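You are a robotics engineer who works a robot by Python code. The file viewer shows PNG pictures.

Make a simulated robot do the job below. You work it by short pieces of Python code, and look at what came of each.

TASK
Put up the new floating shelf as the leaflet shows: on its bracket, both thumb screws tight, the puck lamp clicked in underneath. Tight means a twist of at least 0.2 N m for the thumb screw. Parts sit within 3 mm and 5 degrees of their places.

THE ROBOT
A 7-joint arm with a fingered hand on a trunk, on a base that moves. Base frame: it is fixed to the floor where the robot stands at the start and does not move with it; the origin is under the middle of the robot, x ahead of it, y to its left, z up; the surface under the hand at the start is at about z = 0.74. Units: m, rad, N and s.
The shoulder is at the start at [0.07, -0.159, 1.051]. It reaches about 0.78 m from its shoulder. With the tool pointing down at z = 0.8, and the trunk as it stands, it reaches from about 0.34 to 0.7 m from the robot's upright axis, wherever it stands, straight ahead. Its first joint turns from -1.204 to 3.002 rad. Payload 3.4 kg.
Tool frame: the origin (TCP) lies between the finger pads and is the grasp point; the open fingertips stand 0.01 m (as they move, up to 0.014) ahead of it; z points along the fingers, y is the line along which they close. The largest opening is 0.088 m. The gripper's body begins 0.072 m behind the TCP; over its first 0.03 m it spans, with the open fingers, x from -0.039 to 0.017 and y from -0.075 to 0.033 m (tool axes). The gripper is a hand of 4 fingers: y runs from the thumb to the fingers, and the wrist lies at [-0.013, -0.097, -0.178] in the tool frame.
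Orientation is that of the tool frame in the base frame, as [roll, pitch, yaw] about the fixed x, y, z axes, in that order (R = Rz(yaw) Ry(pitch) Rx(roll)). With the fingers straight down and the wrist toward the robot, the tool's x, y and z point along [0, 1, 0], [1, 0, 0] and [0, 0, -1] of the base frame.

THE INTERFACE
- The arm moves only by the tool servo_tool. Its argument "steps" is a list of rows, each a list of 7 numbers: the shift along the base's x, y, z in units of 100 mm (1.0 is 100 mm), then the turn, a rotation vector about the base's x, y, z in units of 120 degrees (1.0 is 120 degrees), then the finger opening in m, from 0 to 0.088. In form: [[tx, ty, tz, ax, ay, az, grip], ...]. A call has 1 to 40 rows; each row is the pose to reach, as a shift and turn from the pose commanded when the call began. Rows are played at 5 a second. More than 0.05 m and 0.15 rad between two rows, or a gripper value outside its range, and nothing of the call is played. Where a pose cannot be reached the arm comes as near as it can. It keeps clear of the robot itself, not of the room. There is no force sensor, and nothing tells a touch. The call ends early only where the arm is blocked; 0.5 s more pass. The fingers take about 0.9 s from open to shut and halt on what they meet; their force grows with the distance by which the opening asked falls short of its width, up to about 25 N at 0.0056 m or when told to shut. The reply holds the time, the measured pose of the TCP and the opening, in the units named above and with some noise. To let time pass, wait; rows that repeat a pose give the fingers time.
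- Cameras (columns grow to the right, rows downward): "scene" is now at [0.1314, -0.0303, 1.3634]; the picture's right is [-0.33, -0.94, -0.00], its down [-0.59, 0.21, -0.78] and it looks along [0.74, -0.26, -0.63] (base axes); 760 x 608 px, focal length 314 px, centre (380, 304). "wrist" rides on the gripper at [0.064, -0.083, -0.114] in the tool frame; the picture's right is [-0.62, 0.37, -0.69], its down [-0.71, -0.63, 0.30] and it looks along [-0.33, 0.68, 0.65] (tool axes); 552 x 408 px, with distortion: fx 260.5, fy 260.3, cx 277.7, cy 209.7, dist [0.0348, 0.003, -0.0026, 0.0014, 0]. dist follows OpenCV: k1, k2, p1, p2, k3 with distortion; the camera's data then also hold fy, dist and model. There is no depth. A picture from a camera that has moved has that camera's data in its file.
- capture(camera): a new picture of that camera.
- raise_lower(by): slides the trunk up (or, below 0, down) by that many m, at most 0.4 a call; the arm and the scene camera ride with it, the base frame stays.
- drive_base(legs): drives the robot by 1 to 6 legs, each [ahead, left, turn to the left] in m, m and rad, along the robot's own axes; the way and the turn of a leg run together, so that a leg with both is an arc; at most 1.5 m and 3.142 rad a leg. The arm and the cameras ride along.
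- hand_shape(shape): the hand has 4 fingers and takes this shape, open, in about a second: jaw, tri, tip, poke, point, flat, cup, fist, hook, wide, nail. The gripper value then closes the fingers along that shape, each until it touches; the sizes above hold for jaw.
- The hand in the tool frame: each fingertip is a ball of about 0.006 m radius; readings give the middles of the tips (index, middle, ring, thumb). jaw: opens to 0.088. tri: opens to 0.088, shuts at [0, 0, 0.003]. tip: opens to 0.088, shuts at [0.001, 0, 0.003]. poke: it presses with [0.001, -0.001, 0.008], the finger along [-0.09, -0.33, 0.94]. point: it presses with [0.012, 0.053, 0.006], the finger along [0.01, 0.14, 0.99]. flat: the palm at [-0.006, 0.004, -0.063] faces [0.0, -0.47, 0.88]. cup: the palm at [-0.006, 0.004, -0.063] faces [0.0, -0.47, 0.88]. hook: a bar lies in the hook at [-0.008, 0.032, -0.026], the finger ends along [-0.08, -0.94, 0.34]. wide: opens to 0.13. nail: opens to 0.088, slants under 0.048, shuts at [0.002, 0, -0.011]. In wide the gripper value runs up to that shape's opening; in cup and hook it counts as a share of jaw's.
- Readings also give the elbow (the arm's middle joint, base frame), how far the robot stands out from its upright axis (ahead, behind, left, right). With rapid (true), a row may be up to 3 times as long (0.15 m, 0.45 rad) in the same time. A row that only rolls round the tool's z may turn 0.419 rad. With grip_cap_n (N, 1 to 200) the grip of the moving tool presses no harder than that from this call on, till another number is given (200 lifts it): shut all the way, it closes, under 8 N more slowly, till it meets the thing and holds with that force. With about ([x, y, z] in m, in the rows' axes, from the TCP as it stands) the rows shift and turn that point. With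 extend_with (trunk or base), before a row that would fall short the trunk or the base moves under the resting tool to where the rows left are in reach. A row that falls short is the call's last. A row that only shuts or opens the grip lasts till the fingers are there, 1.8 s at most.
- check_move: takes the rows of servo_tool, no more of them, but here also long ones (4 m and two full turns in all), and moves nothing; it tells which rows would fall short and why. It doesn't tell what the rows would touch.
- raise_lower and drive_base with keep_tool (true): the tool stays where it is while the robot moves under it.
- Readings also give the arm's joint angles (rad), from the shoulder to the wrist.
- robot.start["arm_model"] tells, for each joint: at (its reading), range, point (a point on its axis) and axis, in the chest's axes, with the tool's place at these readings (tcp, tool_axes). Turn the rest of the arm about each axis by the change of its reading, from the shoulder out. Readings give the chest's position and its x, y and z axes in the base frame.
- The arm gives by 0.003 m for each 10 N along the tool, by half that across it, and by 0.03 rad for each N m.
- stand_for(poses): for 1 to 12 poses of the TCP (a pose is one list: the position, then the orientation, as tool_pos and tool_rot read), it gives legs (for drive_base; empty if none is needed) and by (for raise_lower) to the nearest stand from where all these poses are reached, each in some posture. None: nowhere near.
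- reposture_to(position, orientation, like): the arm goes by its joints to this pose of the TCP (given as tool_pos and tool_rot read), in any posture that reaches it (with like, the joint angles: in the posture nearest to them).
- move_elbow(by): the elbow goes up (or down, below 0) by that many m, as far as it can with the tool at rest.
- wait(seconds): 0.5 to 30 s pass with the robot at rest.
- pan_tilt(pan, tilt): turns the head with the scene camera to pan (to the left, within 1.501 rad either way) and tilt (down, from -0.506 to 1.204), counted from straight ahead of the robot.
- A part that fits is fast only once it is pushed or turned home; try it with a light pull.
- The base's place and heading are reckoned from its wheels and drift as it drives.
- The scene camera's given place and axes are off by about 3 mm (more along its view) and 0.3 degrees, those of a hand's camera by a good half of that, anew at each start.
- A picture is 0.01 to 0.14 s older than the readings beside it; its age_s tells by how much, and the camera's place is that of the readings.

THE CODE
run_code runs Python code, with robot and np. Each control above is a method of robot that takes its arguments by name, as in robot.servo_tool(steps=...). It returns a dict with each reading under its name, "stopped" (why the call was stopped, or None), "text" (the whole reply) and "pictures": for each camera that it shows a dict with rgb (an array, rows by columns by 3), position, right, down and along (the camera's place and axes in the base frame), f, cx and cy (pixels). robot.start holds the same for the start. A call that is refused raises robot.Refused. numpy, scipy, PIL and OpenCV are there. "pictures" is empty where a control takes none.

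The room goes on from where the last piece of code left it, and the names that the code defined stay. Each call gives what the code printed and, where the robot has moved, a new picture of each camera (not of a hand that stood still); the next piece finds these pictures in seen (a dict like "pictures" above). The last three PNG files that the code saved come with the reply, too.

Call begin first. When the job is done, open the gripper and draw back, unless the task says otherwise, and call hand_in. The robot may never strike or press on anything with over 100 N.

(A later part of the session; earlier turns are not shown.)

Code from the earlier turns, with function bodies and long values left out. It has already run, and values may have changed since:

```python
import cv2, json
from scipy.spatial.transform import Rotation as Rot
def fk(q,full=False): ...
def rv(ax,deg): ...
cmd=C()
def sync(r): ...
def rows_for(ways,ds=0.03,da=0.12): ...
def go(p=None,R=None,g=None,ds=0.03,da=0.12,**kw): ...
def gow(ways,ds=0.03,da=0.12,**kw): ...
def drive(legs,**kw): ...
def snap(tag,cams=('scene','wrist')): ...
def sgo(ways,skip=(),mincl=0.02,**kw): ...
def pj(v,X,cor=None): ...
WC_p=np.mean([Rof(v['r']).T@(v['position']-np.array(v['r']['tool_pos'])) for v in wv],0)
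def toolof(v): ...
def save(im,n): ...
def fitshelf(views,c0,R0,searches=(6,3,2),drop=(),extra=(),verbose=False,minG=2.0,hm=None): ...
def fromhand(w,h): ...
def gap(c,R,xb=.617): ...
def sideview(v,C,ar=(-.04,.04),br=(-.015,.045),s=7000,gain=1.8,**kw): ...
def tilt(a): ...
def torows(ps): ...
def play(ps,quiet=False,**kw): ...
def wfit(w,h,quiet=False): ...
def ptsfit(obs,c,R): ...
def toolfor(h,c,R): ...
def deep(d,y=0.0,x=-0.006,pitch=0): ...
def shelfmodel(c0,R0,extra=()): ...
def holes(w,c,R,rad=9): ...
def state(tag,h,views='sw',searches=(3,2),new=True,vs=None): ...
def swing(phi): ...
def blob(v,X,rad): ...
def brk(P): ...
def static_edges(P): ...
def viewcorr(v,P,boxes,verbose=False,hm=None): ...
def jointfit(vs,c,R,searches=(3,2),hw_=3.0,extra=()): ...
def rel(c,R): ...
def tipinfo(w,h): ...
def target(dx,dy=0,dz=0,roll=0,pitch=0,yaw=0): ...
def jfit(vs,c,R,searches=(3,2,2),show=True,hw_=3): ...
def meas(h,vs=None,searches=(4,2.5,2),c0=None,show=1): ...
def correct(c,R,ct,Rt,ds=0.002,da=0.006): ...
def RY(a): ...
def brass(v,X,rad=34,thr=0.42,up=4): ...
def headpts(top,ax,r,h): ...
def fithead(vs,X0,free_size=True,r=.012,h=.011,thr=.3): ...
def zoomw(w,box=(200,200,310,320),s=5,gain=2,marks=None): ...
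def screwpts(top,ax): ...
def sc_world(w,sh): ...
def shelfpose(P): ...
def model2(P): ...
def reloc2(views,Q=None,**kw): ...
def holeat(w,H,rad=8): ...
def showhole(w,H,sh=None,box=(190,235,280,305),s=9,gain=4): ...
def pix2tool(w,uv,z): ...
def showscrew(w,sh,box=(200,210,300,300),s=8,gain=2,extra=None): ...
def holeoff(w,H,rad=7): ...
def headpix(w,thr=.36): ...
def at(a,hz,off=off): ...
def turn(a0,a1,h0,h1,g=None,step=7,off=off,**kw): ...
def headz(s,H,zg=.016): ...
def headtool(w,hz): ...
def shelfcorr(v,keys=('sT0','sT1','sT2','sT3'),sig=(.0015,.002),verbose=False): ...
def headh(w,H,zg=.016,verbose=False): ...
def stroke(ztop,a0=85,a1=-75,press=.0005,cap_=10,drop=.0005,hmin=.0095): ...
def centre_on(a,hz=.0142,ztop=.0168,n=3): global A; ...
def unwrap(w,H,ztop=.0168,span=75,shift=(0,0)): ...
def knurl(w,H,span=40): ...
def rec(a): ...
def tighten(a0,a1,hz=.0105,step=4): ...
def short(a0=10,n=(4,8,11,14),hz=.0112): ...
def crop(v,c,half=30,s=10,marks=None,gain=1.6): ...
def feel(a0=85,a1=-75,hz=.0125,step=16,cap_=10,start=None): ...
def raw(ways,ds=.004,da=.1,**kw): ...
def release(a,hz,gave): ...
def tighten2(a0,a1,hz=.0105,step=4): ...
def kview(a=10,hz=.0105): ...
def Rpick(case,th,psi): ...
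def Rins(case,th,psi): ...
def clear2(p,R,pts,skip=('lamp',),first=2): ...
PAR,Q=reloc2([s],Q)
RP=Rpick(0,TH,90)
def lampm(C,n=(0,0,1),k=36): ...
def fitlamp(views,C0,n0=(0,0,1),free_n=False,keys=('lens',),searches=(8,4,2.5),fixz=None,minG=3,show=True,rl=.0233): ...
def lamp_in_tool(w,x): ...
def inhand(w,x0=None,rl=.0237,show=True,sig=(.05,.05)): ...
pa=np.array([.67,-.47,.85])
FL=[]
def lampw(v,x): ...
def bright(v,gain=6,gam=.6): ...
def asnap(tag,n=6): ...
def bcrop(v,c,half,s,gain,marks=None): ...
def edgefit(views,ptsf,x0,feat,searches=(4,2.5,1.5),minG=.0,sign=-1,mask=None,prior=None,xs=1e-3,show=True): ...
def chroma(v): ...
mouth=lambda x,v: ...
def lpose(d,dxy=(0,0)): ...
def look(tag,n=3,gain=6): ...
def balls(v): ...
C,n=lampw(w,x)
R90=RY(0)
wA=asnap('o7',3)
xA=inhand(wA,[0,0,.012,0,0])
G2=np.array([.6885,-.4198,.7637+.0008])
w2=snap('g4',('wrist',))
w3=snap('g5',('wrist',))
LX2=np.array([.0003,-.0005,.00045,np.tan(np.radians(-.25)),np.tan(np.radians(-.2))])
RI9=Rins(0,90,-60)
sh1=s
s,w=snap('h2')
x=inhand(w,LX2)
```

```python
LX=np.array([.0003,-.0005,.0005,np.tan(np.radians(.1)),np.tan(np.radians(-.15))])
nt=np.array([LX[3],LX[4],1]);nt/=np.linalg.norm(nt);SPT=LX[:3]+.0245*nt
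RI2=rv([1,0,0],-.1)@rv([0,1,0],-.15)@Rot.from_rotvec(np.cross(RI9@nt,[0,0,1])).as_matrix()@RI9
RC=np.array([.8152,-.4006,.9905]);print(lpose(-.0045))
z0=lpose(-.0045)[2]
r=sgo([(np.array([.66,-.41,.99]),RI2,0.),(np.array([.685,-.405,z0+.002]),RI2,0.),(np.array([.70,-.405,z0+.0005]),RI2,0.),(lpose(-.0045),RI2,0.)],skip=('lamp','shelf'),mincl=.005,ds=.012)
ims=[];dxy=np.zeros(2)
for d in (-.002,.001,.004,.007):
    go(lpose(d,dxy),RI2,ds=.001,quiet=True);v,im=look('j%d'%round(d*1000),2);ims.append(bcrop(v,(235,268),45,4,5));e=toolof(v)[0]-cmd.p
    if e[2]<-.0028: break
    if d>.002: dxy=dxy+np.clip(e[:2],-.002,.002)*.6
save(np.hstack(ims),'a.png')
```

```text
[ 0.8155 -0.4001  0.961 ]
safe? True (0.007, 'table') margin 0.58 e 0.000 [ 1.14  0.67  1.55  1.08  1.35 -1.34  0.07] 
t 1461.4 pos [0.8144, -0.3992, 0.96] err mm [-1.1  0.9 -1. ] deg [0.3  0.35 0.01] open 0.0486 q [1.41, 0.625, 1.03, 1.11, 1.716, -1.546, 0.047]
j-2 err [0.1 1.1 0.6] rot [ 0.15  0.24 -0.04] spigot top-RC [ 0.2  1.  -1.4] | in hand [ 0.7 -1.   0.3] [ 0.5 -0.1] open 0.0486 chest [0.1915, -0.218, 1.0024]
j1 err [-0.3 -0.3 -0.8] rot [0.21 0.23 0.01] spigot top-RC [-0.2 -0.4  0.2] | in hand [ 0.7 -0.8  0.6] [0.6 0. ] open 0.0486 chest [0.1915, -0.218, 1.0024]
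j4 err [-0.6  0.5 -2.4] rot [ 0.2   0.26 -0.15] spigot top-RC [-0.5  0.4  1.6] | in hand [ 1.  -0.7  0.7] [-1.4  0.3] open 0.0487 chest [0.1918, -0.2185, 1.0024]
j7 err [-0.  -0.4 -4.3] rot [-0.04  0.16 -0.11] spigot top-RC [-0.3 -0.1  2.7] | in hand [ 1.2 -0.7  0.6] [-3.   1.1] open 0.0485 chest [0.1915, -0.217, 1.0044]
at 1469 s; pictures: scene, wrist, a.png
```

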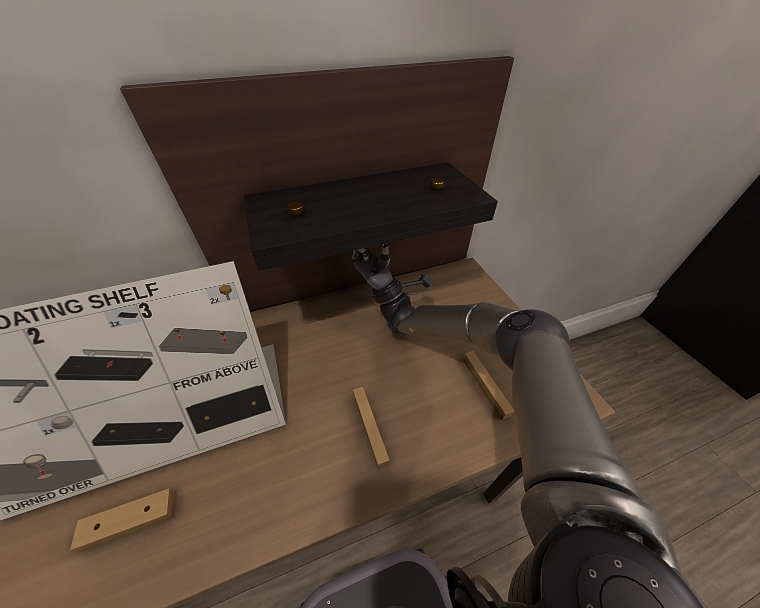

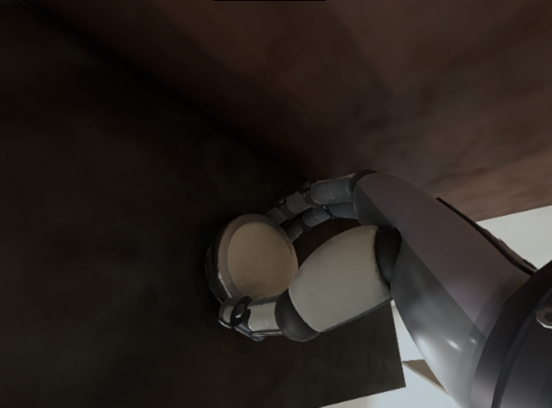

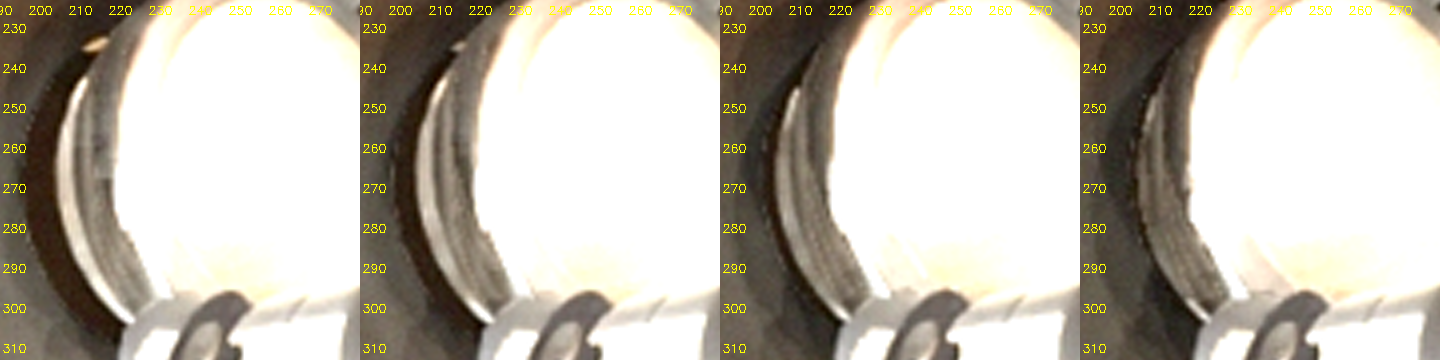

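```python
go(lpose(-.002,dxy),RI2,ds=.002,quiet=True);dxy=np.array([.0004,-.0018]);go(lpose(-.002,dxy),RI2,ds=.001,quiet=True);ims=[]
for d in (-.001,.002,.005,.008):
    go(lpose(d,dxy),RI2,ds=.001,quiet=True);v,im=look('k%d'%round(d*1000),2);ims.append(bcrop(v,(235,268),45,4,5));e=toolof(v)[0]-cmd.p
    if e[2]<-.0024: break
    if d>.003: dxy=dxy+np.clip(e[:2],-.002,.002)*.6
save(np.hstack(ims),'a.png')
```

```text
k-1 err [-0.8  0.1 -0.1] rot [ 0.17 -0.   -0.08] spigot top-RC [-0.4 -1.7 -1.1] | in hand [ 0.6 -1.   0.4] [-0.2  0.1] open 0.0486 chest [0.1908, -0.2182, 1.0032]
k2 err [-0.3  0.1 -1.4] rot [ 0.2  -0.04 -0.05] spigot top-RC [ 0.1 -1.8  0.6] | in hand [ 0.7 -1.1  0.3] [-0.2  0.1] open 0.0486 chest [0.1908, -0.2182, 1.0032]
k5 err [ 1.   1.9 -0.9] rot [ 0.04  0.02 -0.13] spigot top-RC [1.4 0.  4.1] | in hand [ 0.2 -0.8  0.7] [-0.1  0.3] open 0.0486 chest [0.1908, -0.2182, 1.0032]
k8 err [-0.9  1.4 -2.3] rot [ 0.09 -0.03 -0.1 ] spigot top-RC [0.1 0.6 5.7] | in hand [ 0.1 -0.8  0.7] [0.3 0.2] open 0.0487 chest [0.1905, -0.2187, 1.0032]
at 1478 s; pictures: scene, wrist, a.png
```

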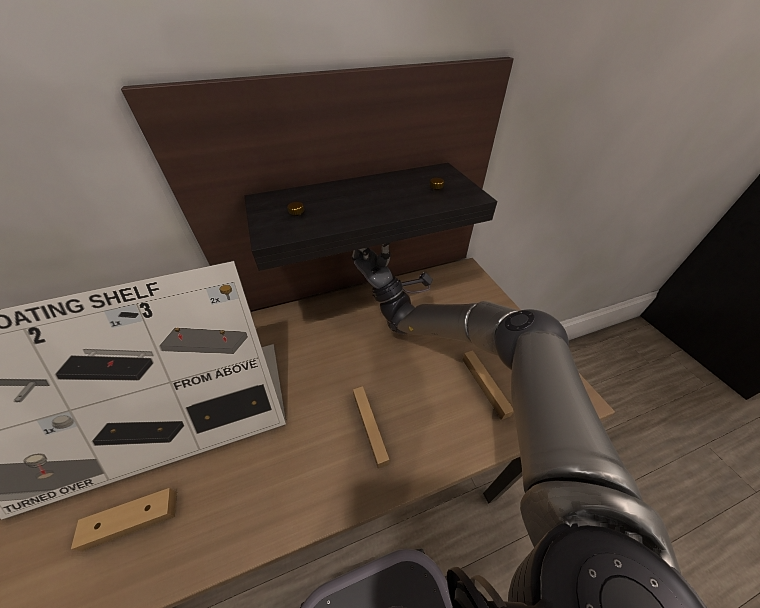

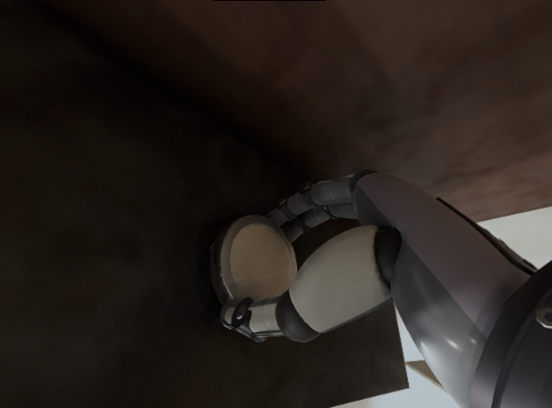

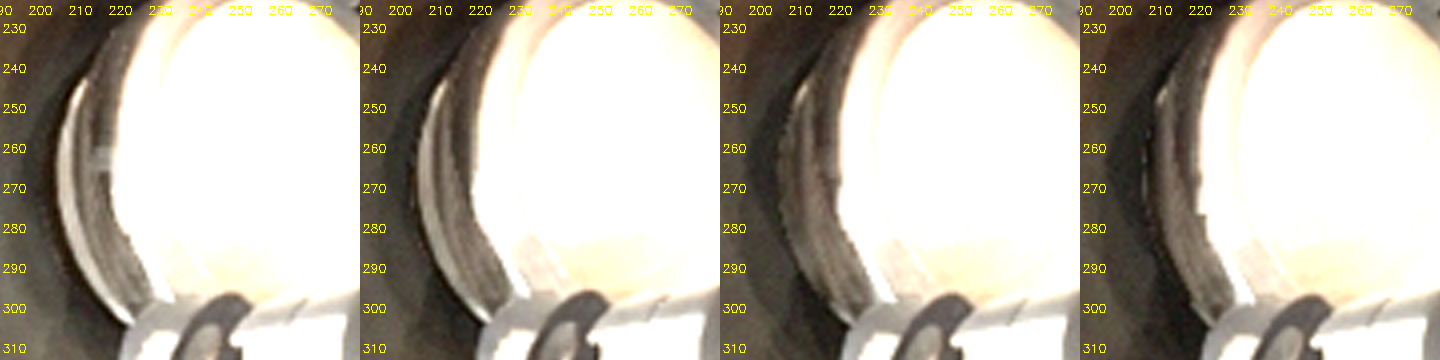

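```python
def mv(d,ds=.001,**kw):
    ps=rows_for([(lpose(d,dxy),RI2,0.)],ds,.1);r=robot.servo_tool(steps=[[float(x) for x in row] for row in torows(ps)],**kw);cmd.p,cmd.R=ps[-1][0].copy(),ps[-1][1].copy();cmd.last=r
    if r['stopped']: print(r['text']);sync(r);raise RuntimeError('stopped')
    v,im=look('m%.1f'%(d*1000),2);print('    fk z %.4f'%fk(np.array(v['r']['joint angles']))[2,3],'pitch',v['r']['chest axes'][0][2],[v['r']['fingertips'][i] for i in (0,1,3)]);return v
dxy=np.array([.0005,-.0002]);ims=[]
v=mv(.008,grip_cap_n=22)
for d in (.010,.012,.014,.016,.018):
    v=mv(d);ims.append(bcrop(v,(250,262),58,4,3.5))
    if inhand(v,LX,show=False)[2]<-.002: break
save(np.hstack(ims[-3:]),'a.png')
```

```text
m8.0 err [-0.6  1.  -1.3] rot [ 0.26 -0.05 -0.07] spigot top-RC [-0.1  0.6  6.7] | in hand [ 0.7 -1.5  0.1] [1.3 0.1] open 0.0455 chest [0.1902, -0.2184, 1.004]
    fk z -0.0303 pitch -0.001 [[0.0078, 0.0295, 0.0027], [-0.0082, 0.0289, 0.0029], [0.0, -0.0333, 0.003]]
m10.0 err [-1.6 -0.4  0.2] rot [ 0.11 -0.07  0.07] spigot top-RC [-1.2 -0.6 10.2] | in hand [ 0.8 -1.5  0.2] [0.6 0.1] open 0.0455 chest [0.1901, -0.218, 1.004]
    fk z -0.0265 pitch -0.0008 [[0.0078, 0.0295, 0.0027], [-0.0082, 0.0289, 0.0029], [0.0, -0.0333, 0.003]]
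m12.0 err [-1.2  1.2 -0.6] rot [ 0.05 -0.12 -0.01] spigot top-RC [-0.7  1.  11.4] | in hand [ 0.9 -1.3  0.5] [0.5 0.4] open 0.0455 chest [0.1901, -0.218, 1.004]
    fk z -0.0255 pitch -0.0008 [[0.0078, 0.0295, 0.0027], [-0.0082, 0.0289, 0.0029], [0.0, -0.0333, 0.003]]
m14.0 err [ 0.  -0.9 -1.5] rot [ 0.16 -0.08 -0.04] spigot top-RC [ 0.5 -1.2 12.5] | in hand [ 0.6 -1.2  0.6] [0.2 0.4] open 0.0455 chest [0.1901, -0.218, 1.004]
    fk z -0.0240 pitch -0.0008 [[0.0078, 0.0295, 0.0027], [-0.0082, 0.0289, 0.0029], [0.0, -0.0333, 0.003]]
m16.0 err [-1.2 -1.1 -2.5] rot [ 0.09 -0.03 -0.1 ] spigot top-RC [-0.7 -1.3 13.5] | in hand [ 0.6 -1.4  0.3] [0.2 0.2] open 0.0455 chest [0.1903, -0.2183, 1.004]
    fk z -0.0230 pitch -0.001 [[0.0078, 0.0295, 0.0027], [-0.0082, 0.0289, 0.0029], [0.0, -0.0333, 0.003]]
m18.0 err [-1.   0.2 -3.1] rot [ 0.15  0.08 -0.06] spigot top-RC [-0.5 -0.1 14.9] | in hand [ 0.9 -1.7 -0.4] [ 0.1 -0.1] open 0.0455 chest [0.1904, -0.2195, 1.0035]
    fk z -0.0216 pitch -0.0017 [[0.0078, 0.0295, 0.0027], [-0.0082, 0.0289, 0.0029], [0.0, -0.0333, 0.003]]
at 1488 s; pictures: scene, wrist, a.png
```

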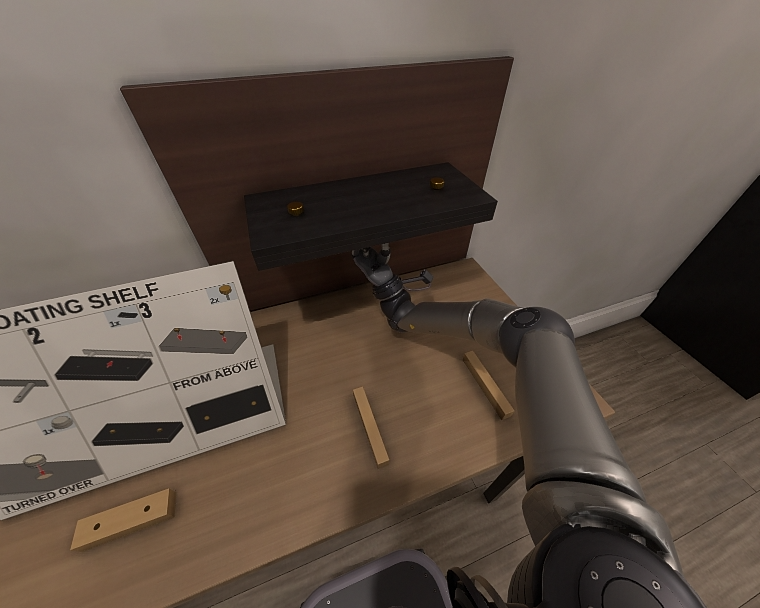

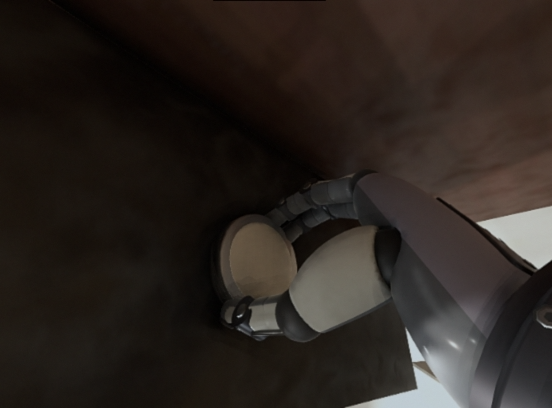

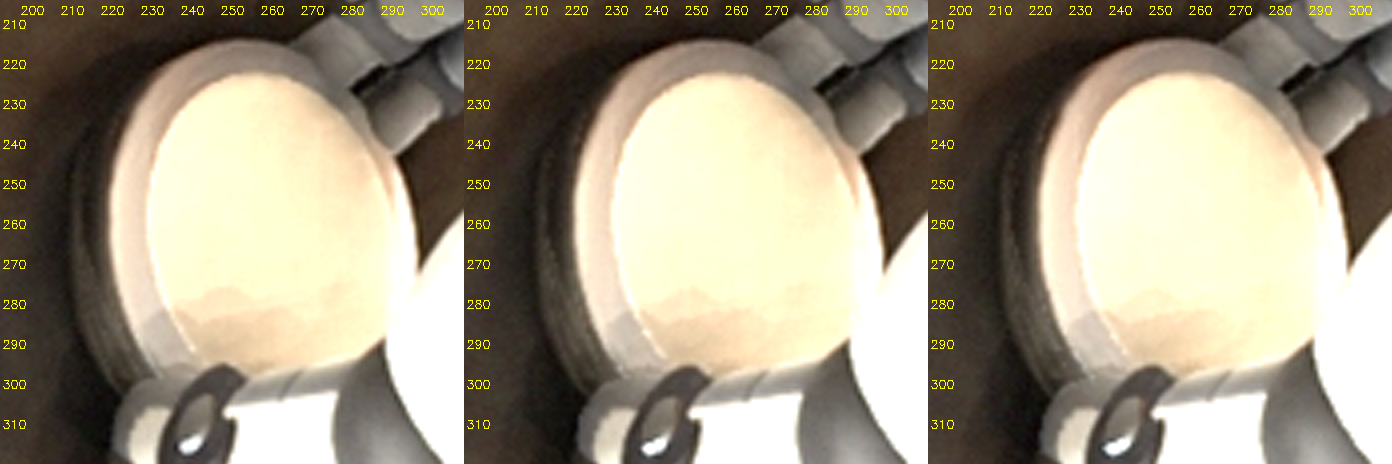

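```python
for d in (.020,.022):
    v=mv(d)
    if inhand(v,LX,show=False)[2]<-.002: break
for d in (.016,.0135,.0115,.010):
    v=mv(d,ds=.002)
```

```text
m20.0 err [-0.8  0.3 -4.7] rot [ 0.15  0.16 -0.04] spigot top-RC [-0.2 -0.  15.3] | in hand [ 0.9 -1.8 -0.7] [ 0.1 -0.1] open 0.0455 chest [0.1908, -0.2197, 1.0035]
    fk z -0.0216 pitch -0.0021 [[0.0065, 0.0285, 0.0025], [-0.0082, 0.0289, 0.0029], [0.0, -0.0333, 0.003]]
m22.0 err [ 0.7 -0.3 -7.1] rot [ 0.18  0.15 -0.21] spigot top-RC [ 1.2 -0.6 14.9] | in hand [ 1.  -1.7 -0.7] [ 0.1 -0.1] open 0.0455 chest [0.1917, -0.2195, 1.0038]
    fk z -0.0209 pitch -0.0023 [[0.0065, 0.0285, 0.0025], [-0.0082, 0.0289, 0.0029], [0.0, -0.0333, 0.003]]
m16.0 err [-0.1 -0.5 -2. ] rot [ 0.03 -0.13 -0.21] spigot top-RC [ 0.4 -0.7 14. ] | in hand [ 0.8 -1.2  0.7] [0.2 0.6] open 0.0455 chest [0.1909, -0.2194, 1.0031]
    fk z -0.0237 pitch -0.001 [[0.0065, 0.0285, 0.0025], [-0.0074, 0.0295, 0.0026], [0.0, -0.0333, 0.003]]
m13.5 err [-0.1 -0.4  0.2] rot [ 0.06 -0.2  -0.2 ] spigot top-RC [ 0.3 -0.7 13.7] | in hand [ 1.  -1.4  0.6] [0.1 0.4] open 0.0455 chest [0.1903, -0.2187, 1.0023]
    fk z -0.0232 pitch -0.0006 [[0.0065, 0.0285, 0.0025], [-0.0074, 0.0295, 0.0026], [0.0, -0.0333, 0.003]]
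m11.5 err [-0.6  0.4  1.5] rot [ 0.26 -0.32 -0.16] spigot top-RC [-0.2  0.1 13. ] | in hand [ 1.1 -1.5  0.7] [0.2 0.4] open 0.0455 chest [0.19, -0.2186, 1.0023]
    fk z -0.0236 pitch -0.0003 [[0.0065, 0.0285, 0.0025], [-0.0074, 0.0295, 0.0026], [0.0, -0.0333, 0.003]]
m10.0 err [-0.6  0.4  2.9] rot [ 0.27 -0.37 -0.16] spigot top-RC [-0.3  0.1 12.9] | in hand [ 0.8 -0.7  1.9] [0.2 1. ] open 0.0449 chest [0.1899, -0.2185, 1.0023]
    fk z -0.0247 pitch -0.0001 [[0.0071, 0.0301, 0.0036], [-0.0074, 0.0295, 0.0026], [0.0, -0.0333, 0.003]]
at 1497 s; pictures: scene, wrist
```

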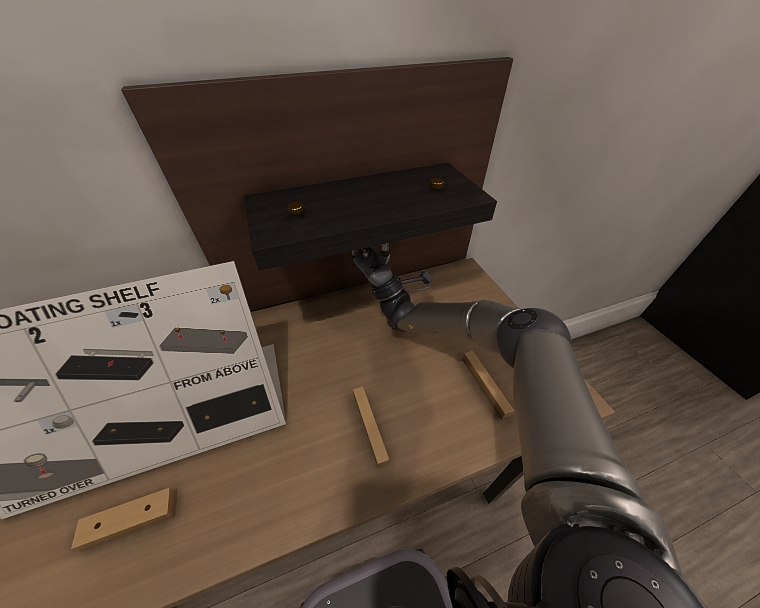

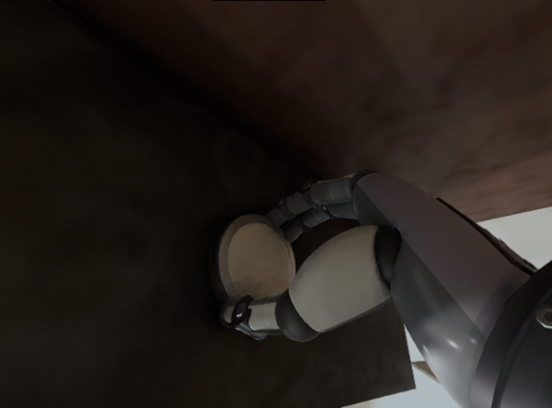

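```python
v=mv(.018,ds=.002);v=mv(.0138,ds=.002)
go(g=0.0,grip_cap_n=5,quiet=True);go(g=.06,quiet=True);go(g=.072,quiet=True);go(g=.08,quiet=True)
v1=asnap('n0',2);x=inhand(v1,LX);print(lampw(v1,x),v1['r']['opening'])
go(cmd.p+[0,0,-.016],ds=.003);v2=asnap('n1',2);x=inhand(v2,LX+[0,0,.016,0,0]);print(lampw(v2,x))
save(np.hstack([bcrop(v,(245,265),75,4,3.5) for v in (v1,v2)]),'a.png')
```

```text
m18.0 err [-0.9 -0.5 -2.7] rot [ 0.15 -0.01 -0.13] spigot top-RC [-0.4 -0.7 15.3] | in hand [ 0.9 -1.8 -0.3] [0.3 0. ] open 0.0454 chest [0.1908, -0.219, 1.0023]
    fk z -0.0230 pitch -0.0012 [[0.0073, 0.0283, 0.0033], [-0.0075, 0.0291, 0.003], [0.0, -0.0333, 0.003]]
m13.8 err [-0.5 -0.1 -2.1] rot [ 0.24 -0.07 -0.03] spigot top-RC [-0.  -0.4 11.7] | in hand [ 0.9 -1.5  0.4] [0.3 0.2] open 0.0454 chest [0.1904, -0.2187, 1.0023]
    fk z -0.0233 pitch -0.0007 [[0.0065, 0.0291, 0.0027], [-0.0064, 0.0293, 0.0033], [0.0, -0.0333, 0.003]]
lens centre mm [  6.81 -11.9  -14.23] axis deg [-3.4  -5.68] n 58 med 0.13
(array([ 0.8079, -0.4109,  0.9647]), array([-0.1177,  0.0052,  0.993 ])) 0.0796
t 1507.4 pos [0.8154, -0.4014, 0.9628] err mm [-0.6 -1.1 -0.5] deg [ 0.06 -0.04  0.01] open 0.0796 q [1.408, 0.625, 1.04, 1.103, 1.705, -1.543, 0.051]
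lens centre mm [  7.35 -13.98  -2.68] axis deg [-4.54 -7.17] n 53 med 0.16
(array([ 0.8076, -0.4117,  0.96  ]), array([-0.1476,  0.0071,  0.989 ]))
at 1508 s; pictures: scene, wrist, a.png
```

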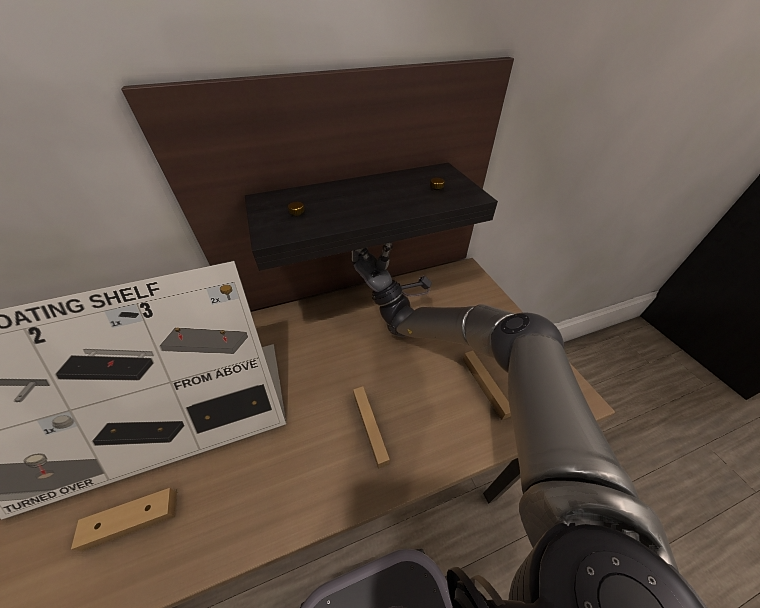

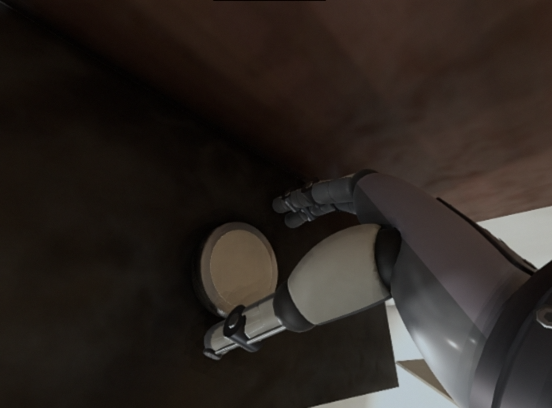

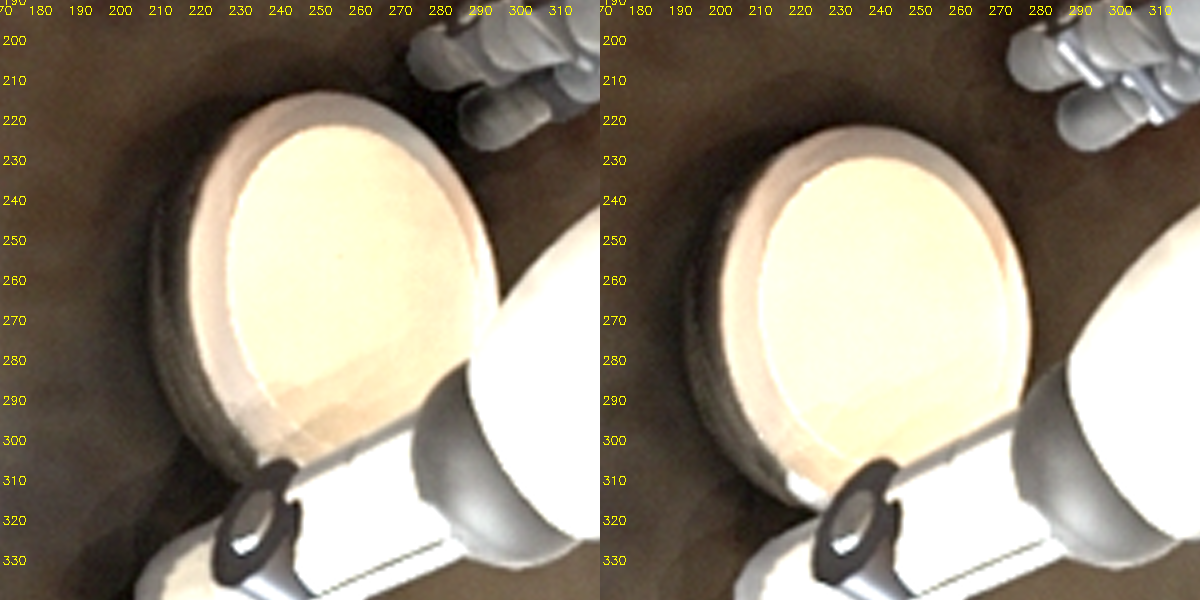

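```python
r=sgo([(np.array([.765,-.375,.9625]),RI2,.08)],skip=('lamp','shelf'),mincl=.005,ds=.012);va=asnap('z0',4)
r=sgo([(np.array([.685,-.405,.964]),RI2,.08)],skip=('lamp','shelf'),mincl=.005,ds=.015);vb=asnap('z1',4)
r=sgo([(np.array([.64,-.415,1.0]),RI2,.08),(np.array([.63,-.415,1.045]),RI2,.08)],skip=('lamp',),mincl=.005,ds=.015);vc=asnap('z2',4)
CL=np.array([.8150,-.4010,.9795]);m=lampm(CL,(0,0,-1),48)
save(np.hstack([bcrop(v,pj(v,CL[None]+[0,0,.006])[0],h,int(460/(2*h)),4,[(pj(v,np.vstack([m['top']+[0,0,.001],m['rimb'],m['lens']])),(0,255,0))]) for v,h in ((va,57),(vb,46),(vc,46))][:1]),'a.png')
save(np.hstack([bcrop(v,pj(v,CL[None]+[0,0,.006])[0],40,9,5,[(pj(v,np.vstack([m['top']+[0,0,.001],m['rimb']])),(0,255,0))]) for v in (vb,vc)]),'b.png')
```

```text
safe? True (0.009, 'table') margin 0.65 e 0.000 [ 1.1   0.81  1.55  1.42  1.38 -1.33 -0.14] 
t 1509.9 pos [0.7641, -0.3755, 0.9621] err mm [-0.9 -0.5 -0.4] deg [ 0.06 -0.04  0.01] open 0.0796 q [1.442, 0.74, 1.021, 1.431, 1.674, -1.576, -0.164]
safe? True (0.009, 'table') margin 0.62 e 0.000 [ 1.03  1.08  1.53  1.78  1.35 -1.39 -0.24] 
t 1513.8 pos [0.6836, -0.4048, 0.9635] err mm [-1.4  0.2 -0.5] deg [ 0.06 -0.04  0.01] open 0.0796 q [1.485, 0.998, 0.942, 1.784, 1.548, -1.621, -0.283]
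safe? True (0.021, 'shelf') margin 0.36 e 0.000 [ 1.31  1.35  1.36  2.15  1.46 -1.31 -0.33] 
t 1518.6 pos [0.6282, -0.4144, 1.0442] err mm [-1.8  0.6 -0.8] deg [ 0.06 -0.04  0.01] open 0.0796 q [1.695, 1.312, 0.937, 2.162, 1.517, -1.403, -0.351]
at 1521 s; pictures: scene, wrist, a.png, b.png
```

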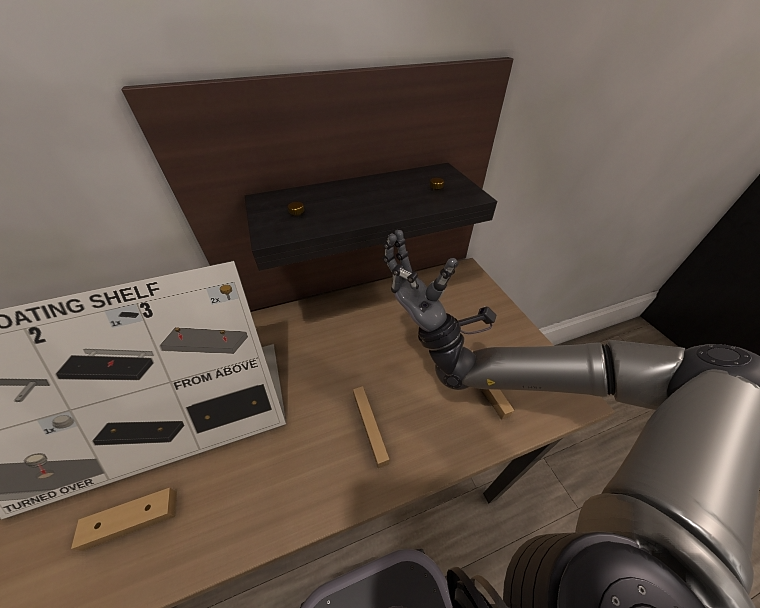

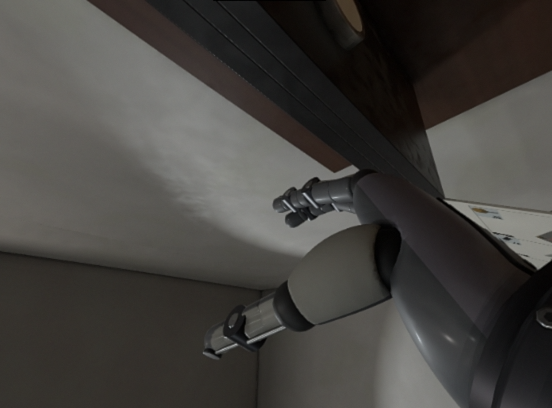

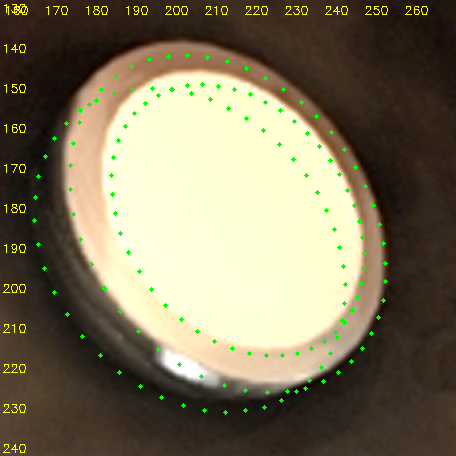

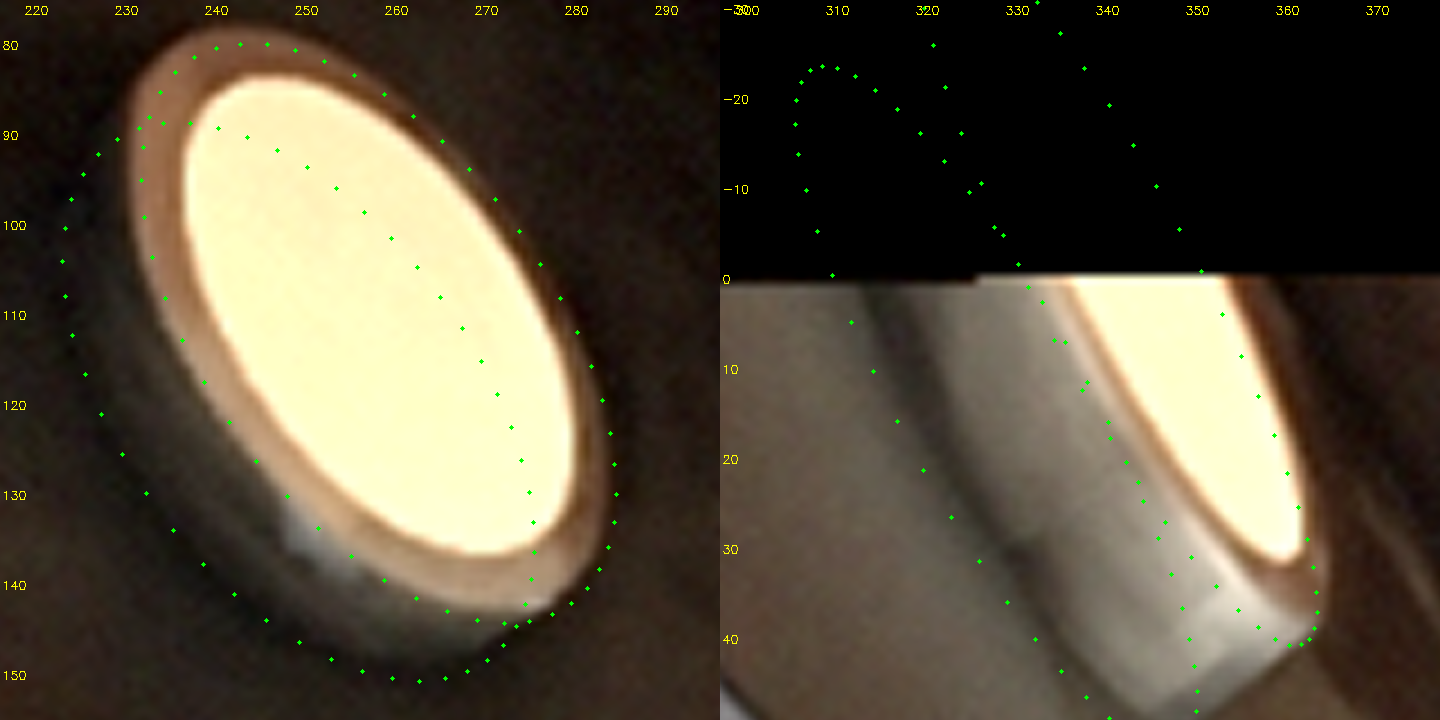

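```python
Rv=rv([0,1,0],25)@rv([0,0,1],-15)@RI2
pv=np.array([.64,-.385,1.05]);print('camera',pv+Rv@WC_p)
r=sgo([(pv,Rv,.08)],skip=('lamp',),mincl=.015,ds=.015,da=.08);vd=asnap('z3',4)
s,w=snap('z4');PAR,Q=reloc2([s],Q);print(shelfpose(PAR)[0])
E,B=model2(PAR)
save(bcrop(vd,pj(vd,CL[None]+[0,0,.006])[0],50,9,3),'a.png')
save(cv2.resize(bright(vd,2,.7),None,fx=1.8,fy=1.8,interpolation=cv2.INTER_CUBIC),'b.png')
print(list(E.keys()))
```

```text
camera [ 0.5341 -0.4695  0.9739]
safe? True (0.04, 'shelf') margin 0.00 e 0.006 [ 1.64  1.39  1.16  2.51  2.2  -1.17 -0.94] 
t 1522.8 pos [0.6409, -0.3845, 1.0491] err mm [ 0.9  0.5 -0.9] deg [ 0.02 -0.18  0.02] open 0.0796 q [1.799, 1.374, 0.988, 2.508, 2.192, -1.201, -0.916]
search 6 n 285 med|r| 0.192
search 4 n 291 med|r| 0.174
search 2.5 n 286 med|r| 0.135
{'dx': (0.0024, 0.0001), 'dy': (-0.0109, 0.0001), 'dz': (-0.0008, 0.0001), 'dpsi': (-0.0088, 0.0004)}
[ 0.8252 -0.4023  1.0091]
['pL', 'pR', 'pB', 'tfront', 'tright', 'sT0', 'sB0', 'sV0', 'sT1', 'sB1', 'sV1', 'sT2', 'sB2', 'sV2', 'sT3', 'sB3', 'sV3']
at 1525 s; pictures: scene, wrist, a.png, b.png
```

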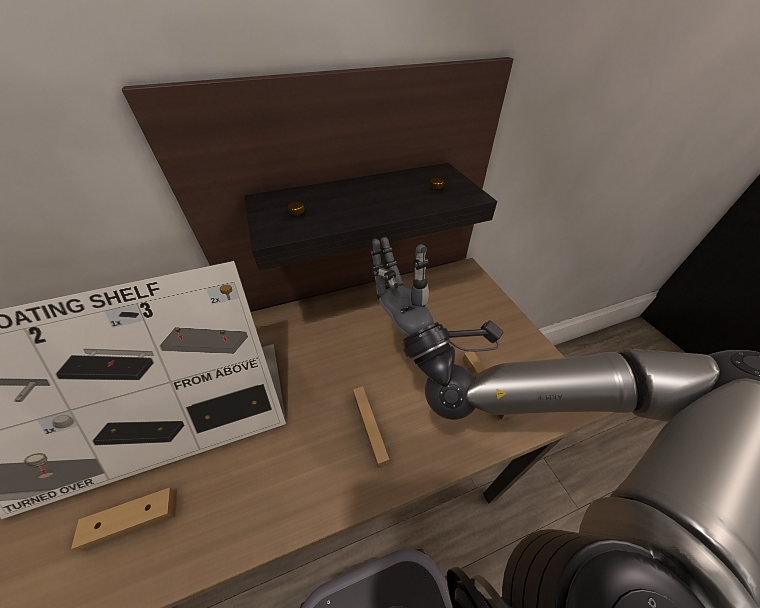

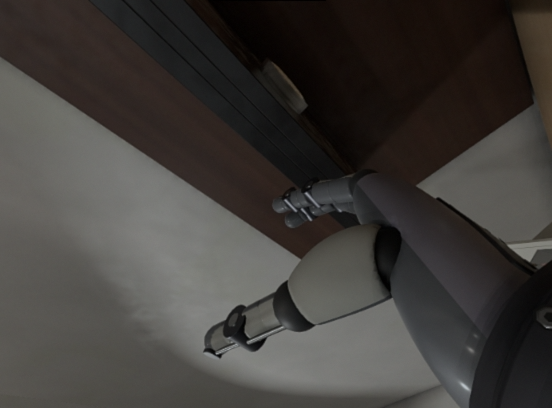

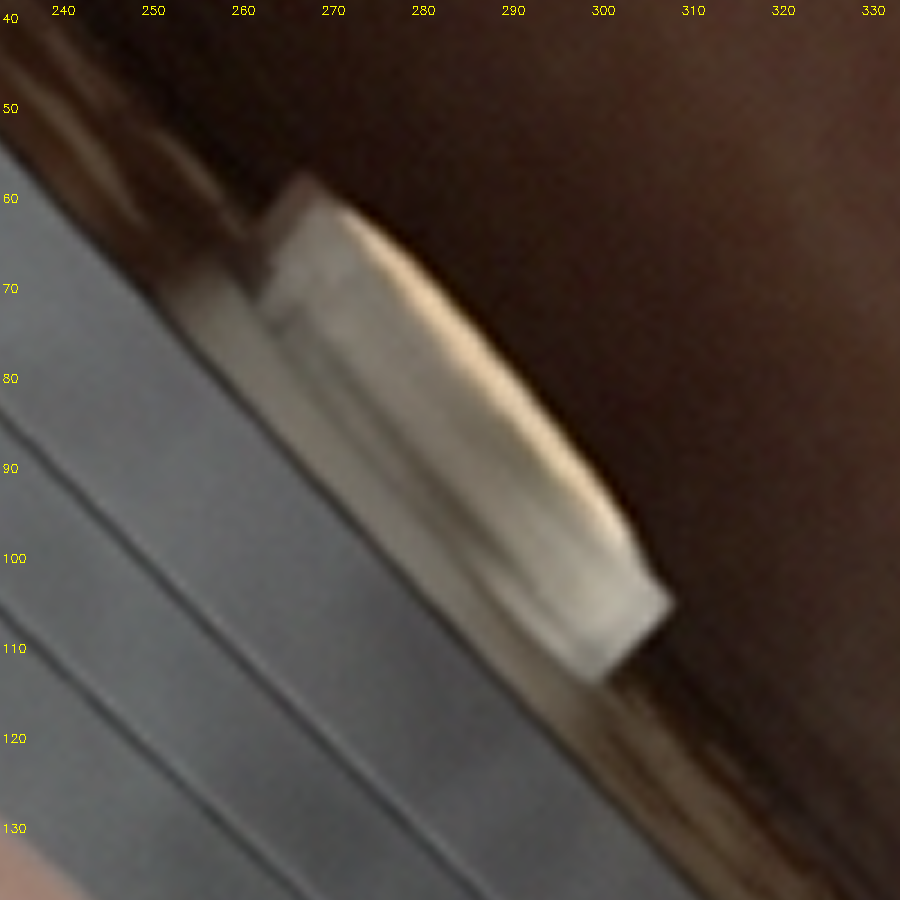

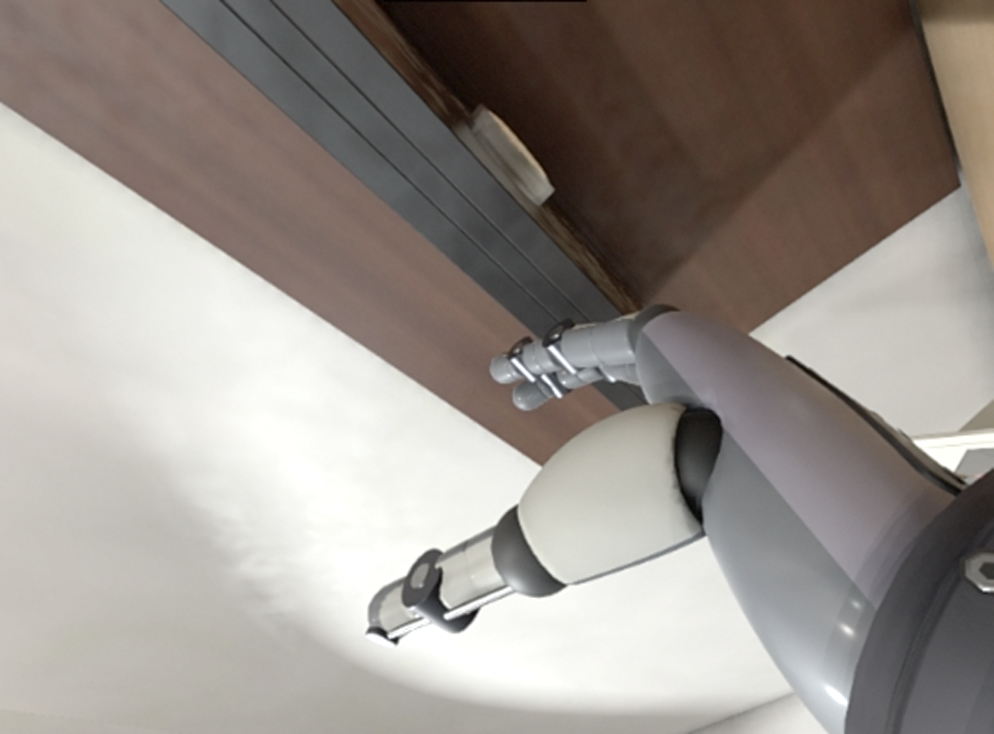

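```python
r=sgo([(np.array([.64,-.415,1.06]),RI2,.085)],skip=('lamp',),mincl=.015,ds=.015,da=.08)
r=drive([[-0.15,0,0]])
robot.wait(seconds=4)
s,w=snap('end');PAR,Q=reloc2([s],Q);cM,RM=shelfpose(PAR);print(cM)
HLs=[cM+RM@[-.01,y,.019] for y in (.13,-.13)]
save(np.hstack([crop(s,pj(s,H[None]+[0,0,.008])[0],half=18,s=12,gain=2.2,marks=[(pj(s,headpts(H+[0,0,.0168],np.array([0,0,1.]),.012,.011))[::4],(0,255,0))]) for H in HLs]),'a.png')
save(cv2.resize(bright(w,2.5,.7),None,fx=1.8,fy=1.8,interpolation=cv2.INTER_CUBIC),'b.png')
```

```text
safe? True (0.036, 'shelf') margin 0.17 e 0.000 [ 1.47  1.34  1.25  2.14  1.52 -1.29 -0.33] 
t 1527.3 pos [0.6398, -0.415, 1.0589] err mm [-0.2  0.  -1.1] deg [-0.23  0.12  0.12] open 0.0824 q [1.737, 1.307, 0.951, 2.147, 1.552, -1.358, -0.33]
stopped: None | time=1529.0 | tool_pos=[0.4875, -0.4157, 1.0597] | tool_rot=[-0.005, -0.007, -1.045] | opening=0.0824 | joint angles=[1.737, 1.307, 0.951, 2.147, 1.552, -1.358, -0.33] | elbow=[0.2053, -0.6398, 1.0021] | robot x, y, heading=[0.0398, -0.2165, -0.001] | trunk travel left (down, up)=[-0.626, 0.214]
search 6 n 298 med|r| 0.207
search 4 n 308 med|r| 0.176
search 2.5 n 308 med|r| 0.146
{'dx': (0.0011, 0.0001), 'dy': (-0.0119, 0.0001), 'dz': (-0.001, 0.0001), 'dpsi': (-0.011, 0.0004)}
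[ 0.824  -0.4035  1.009 ]
at 1533 s; pictures: scene, wrist, a.png, b.png
```

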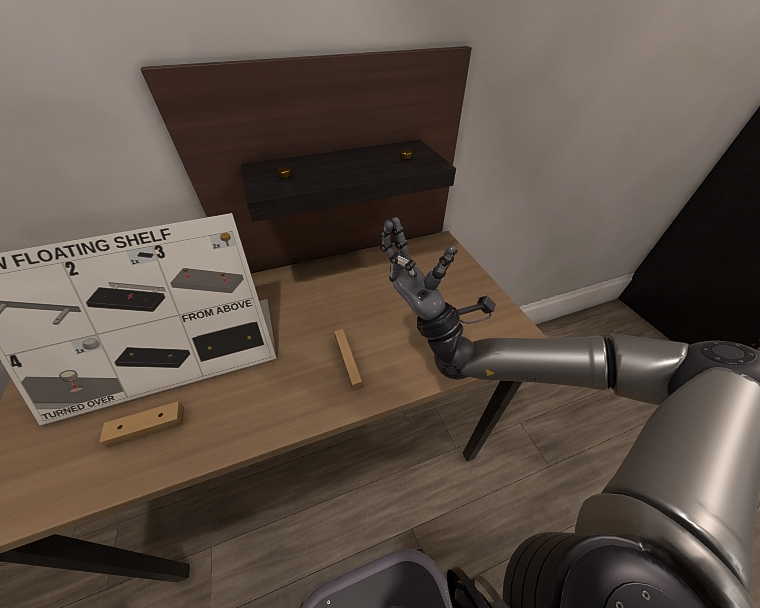

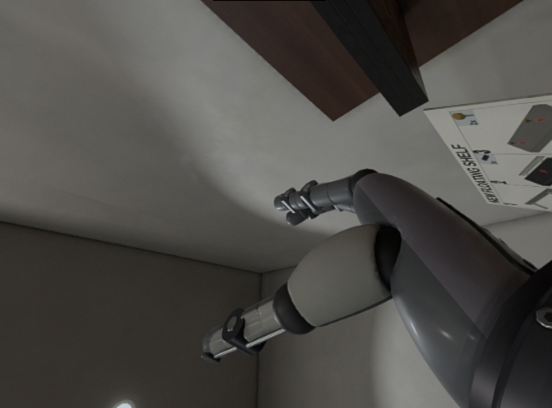

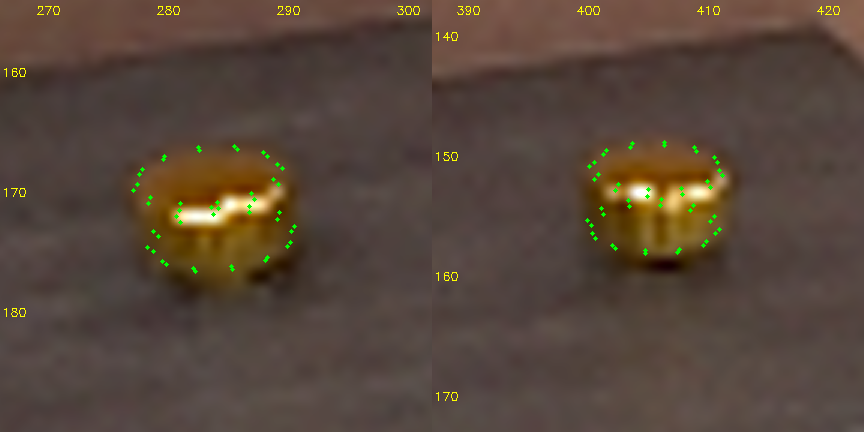

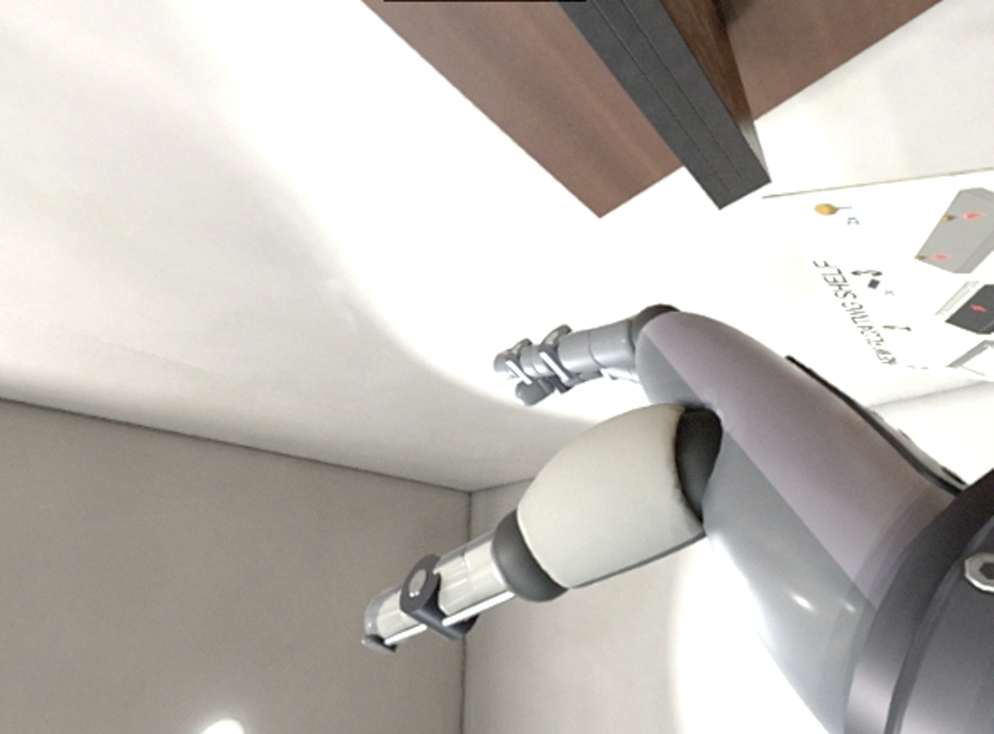

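Request:
hand_in()

```text
Handed in.
```

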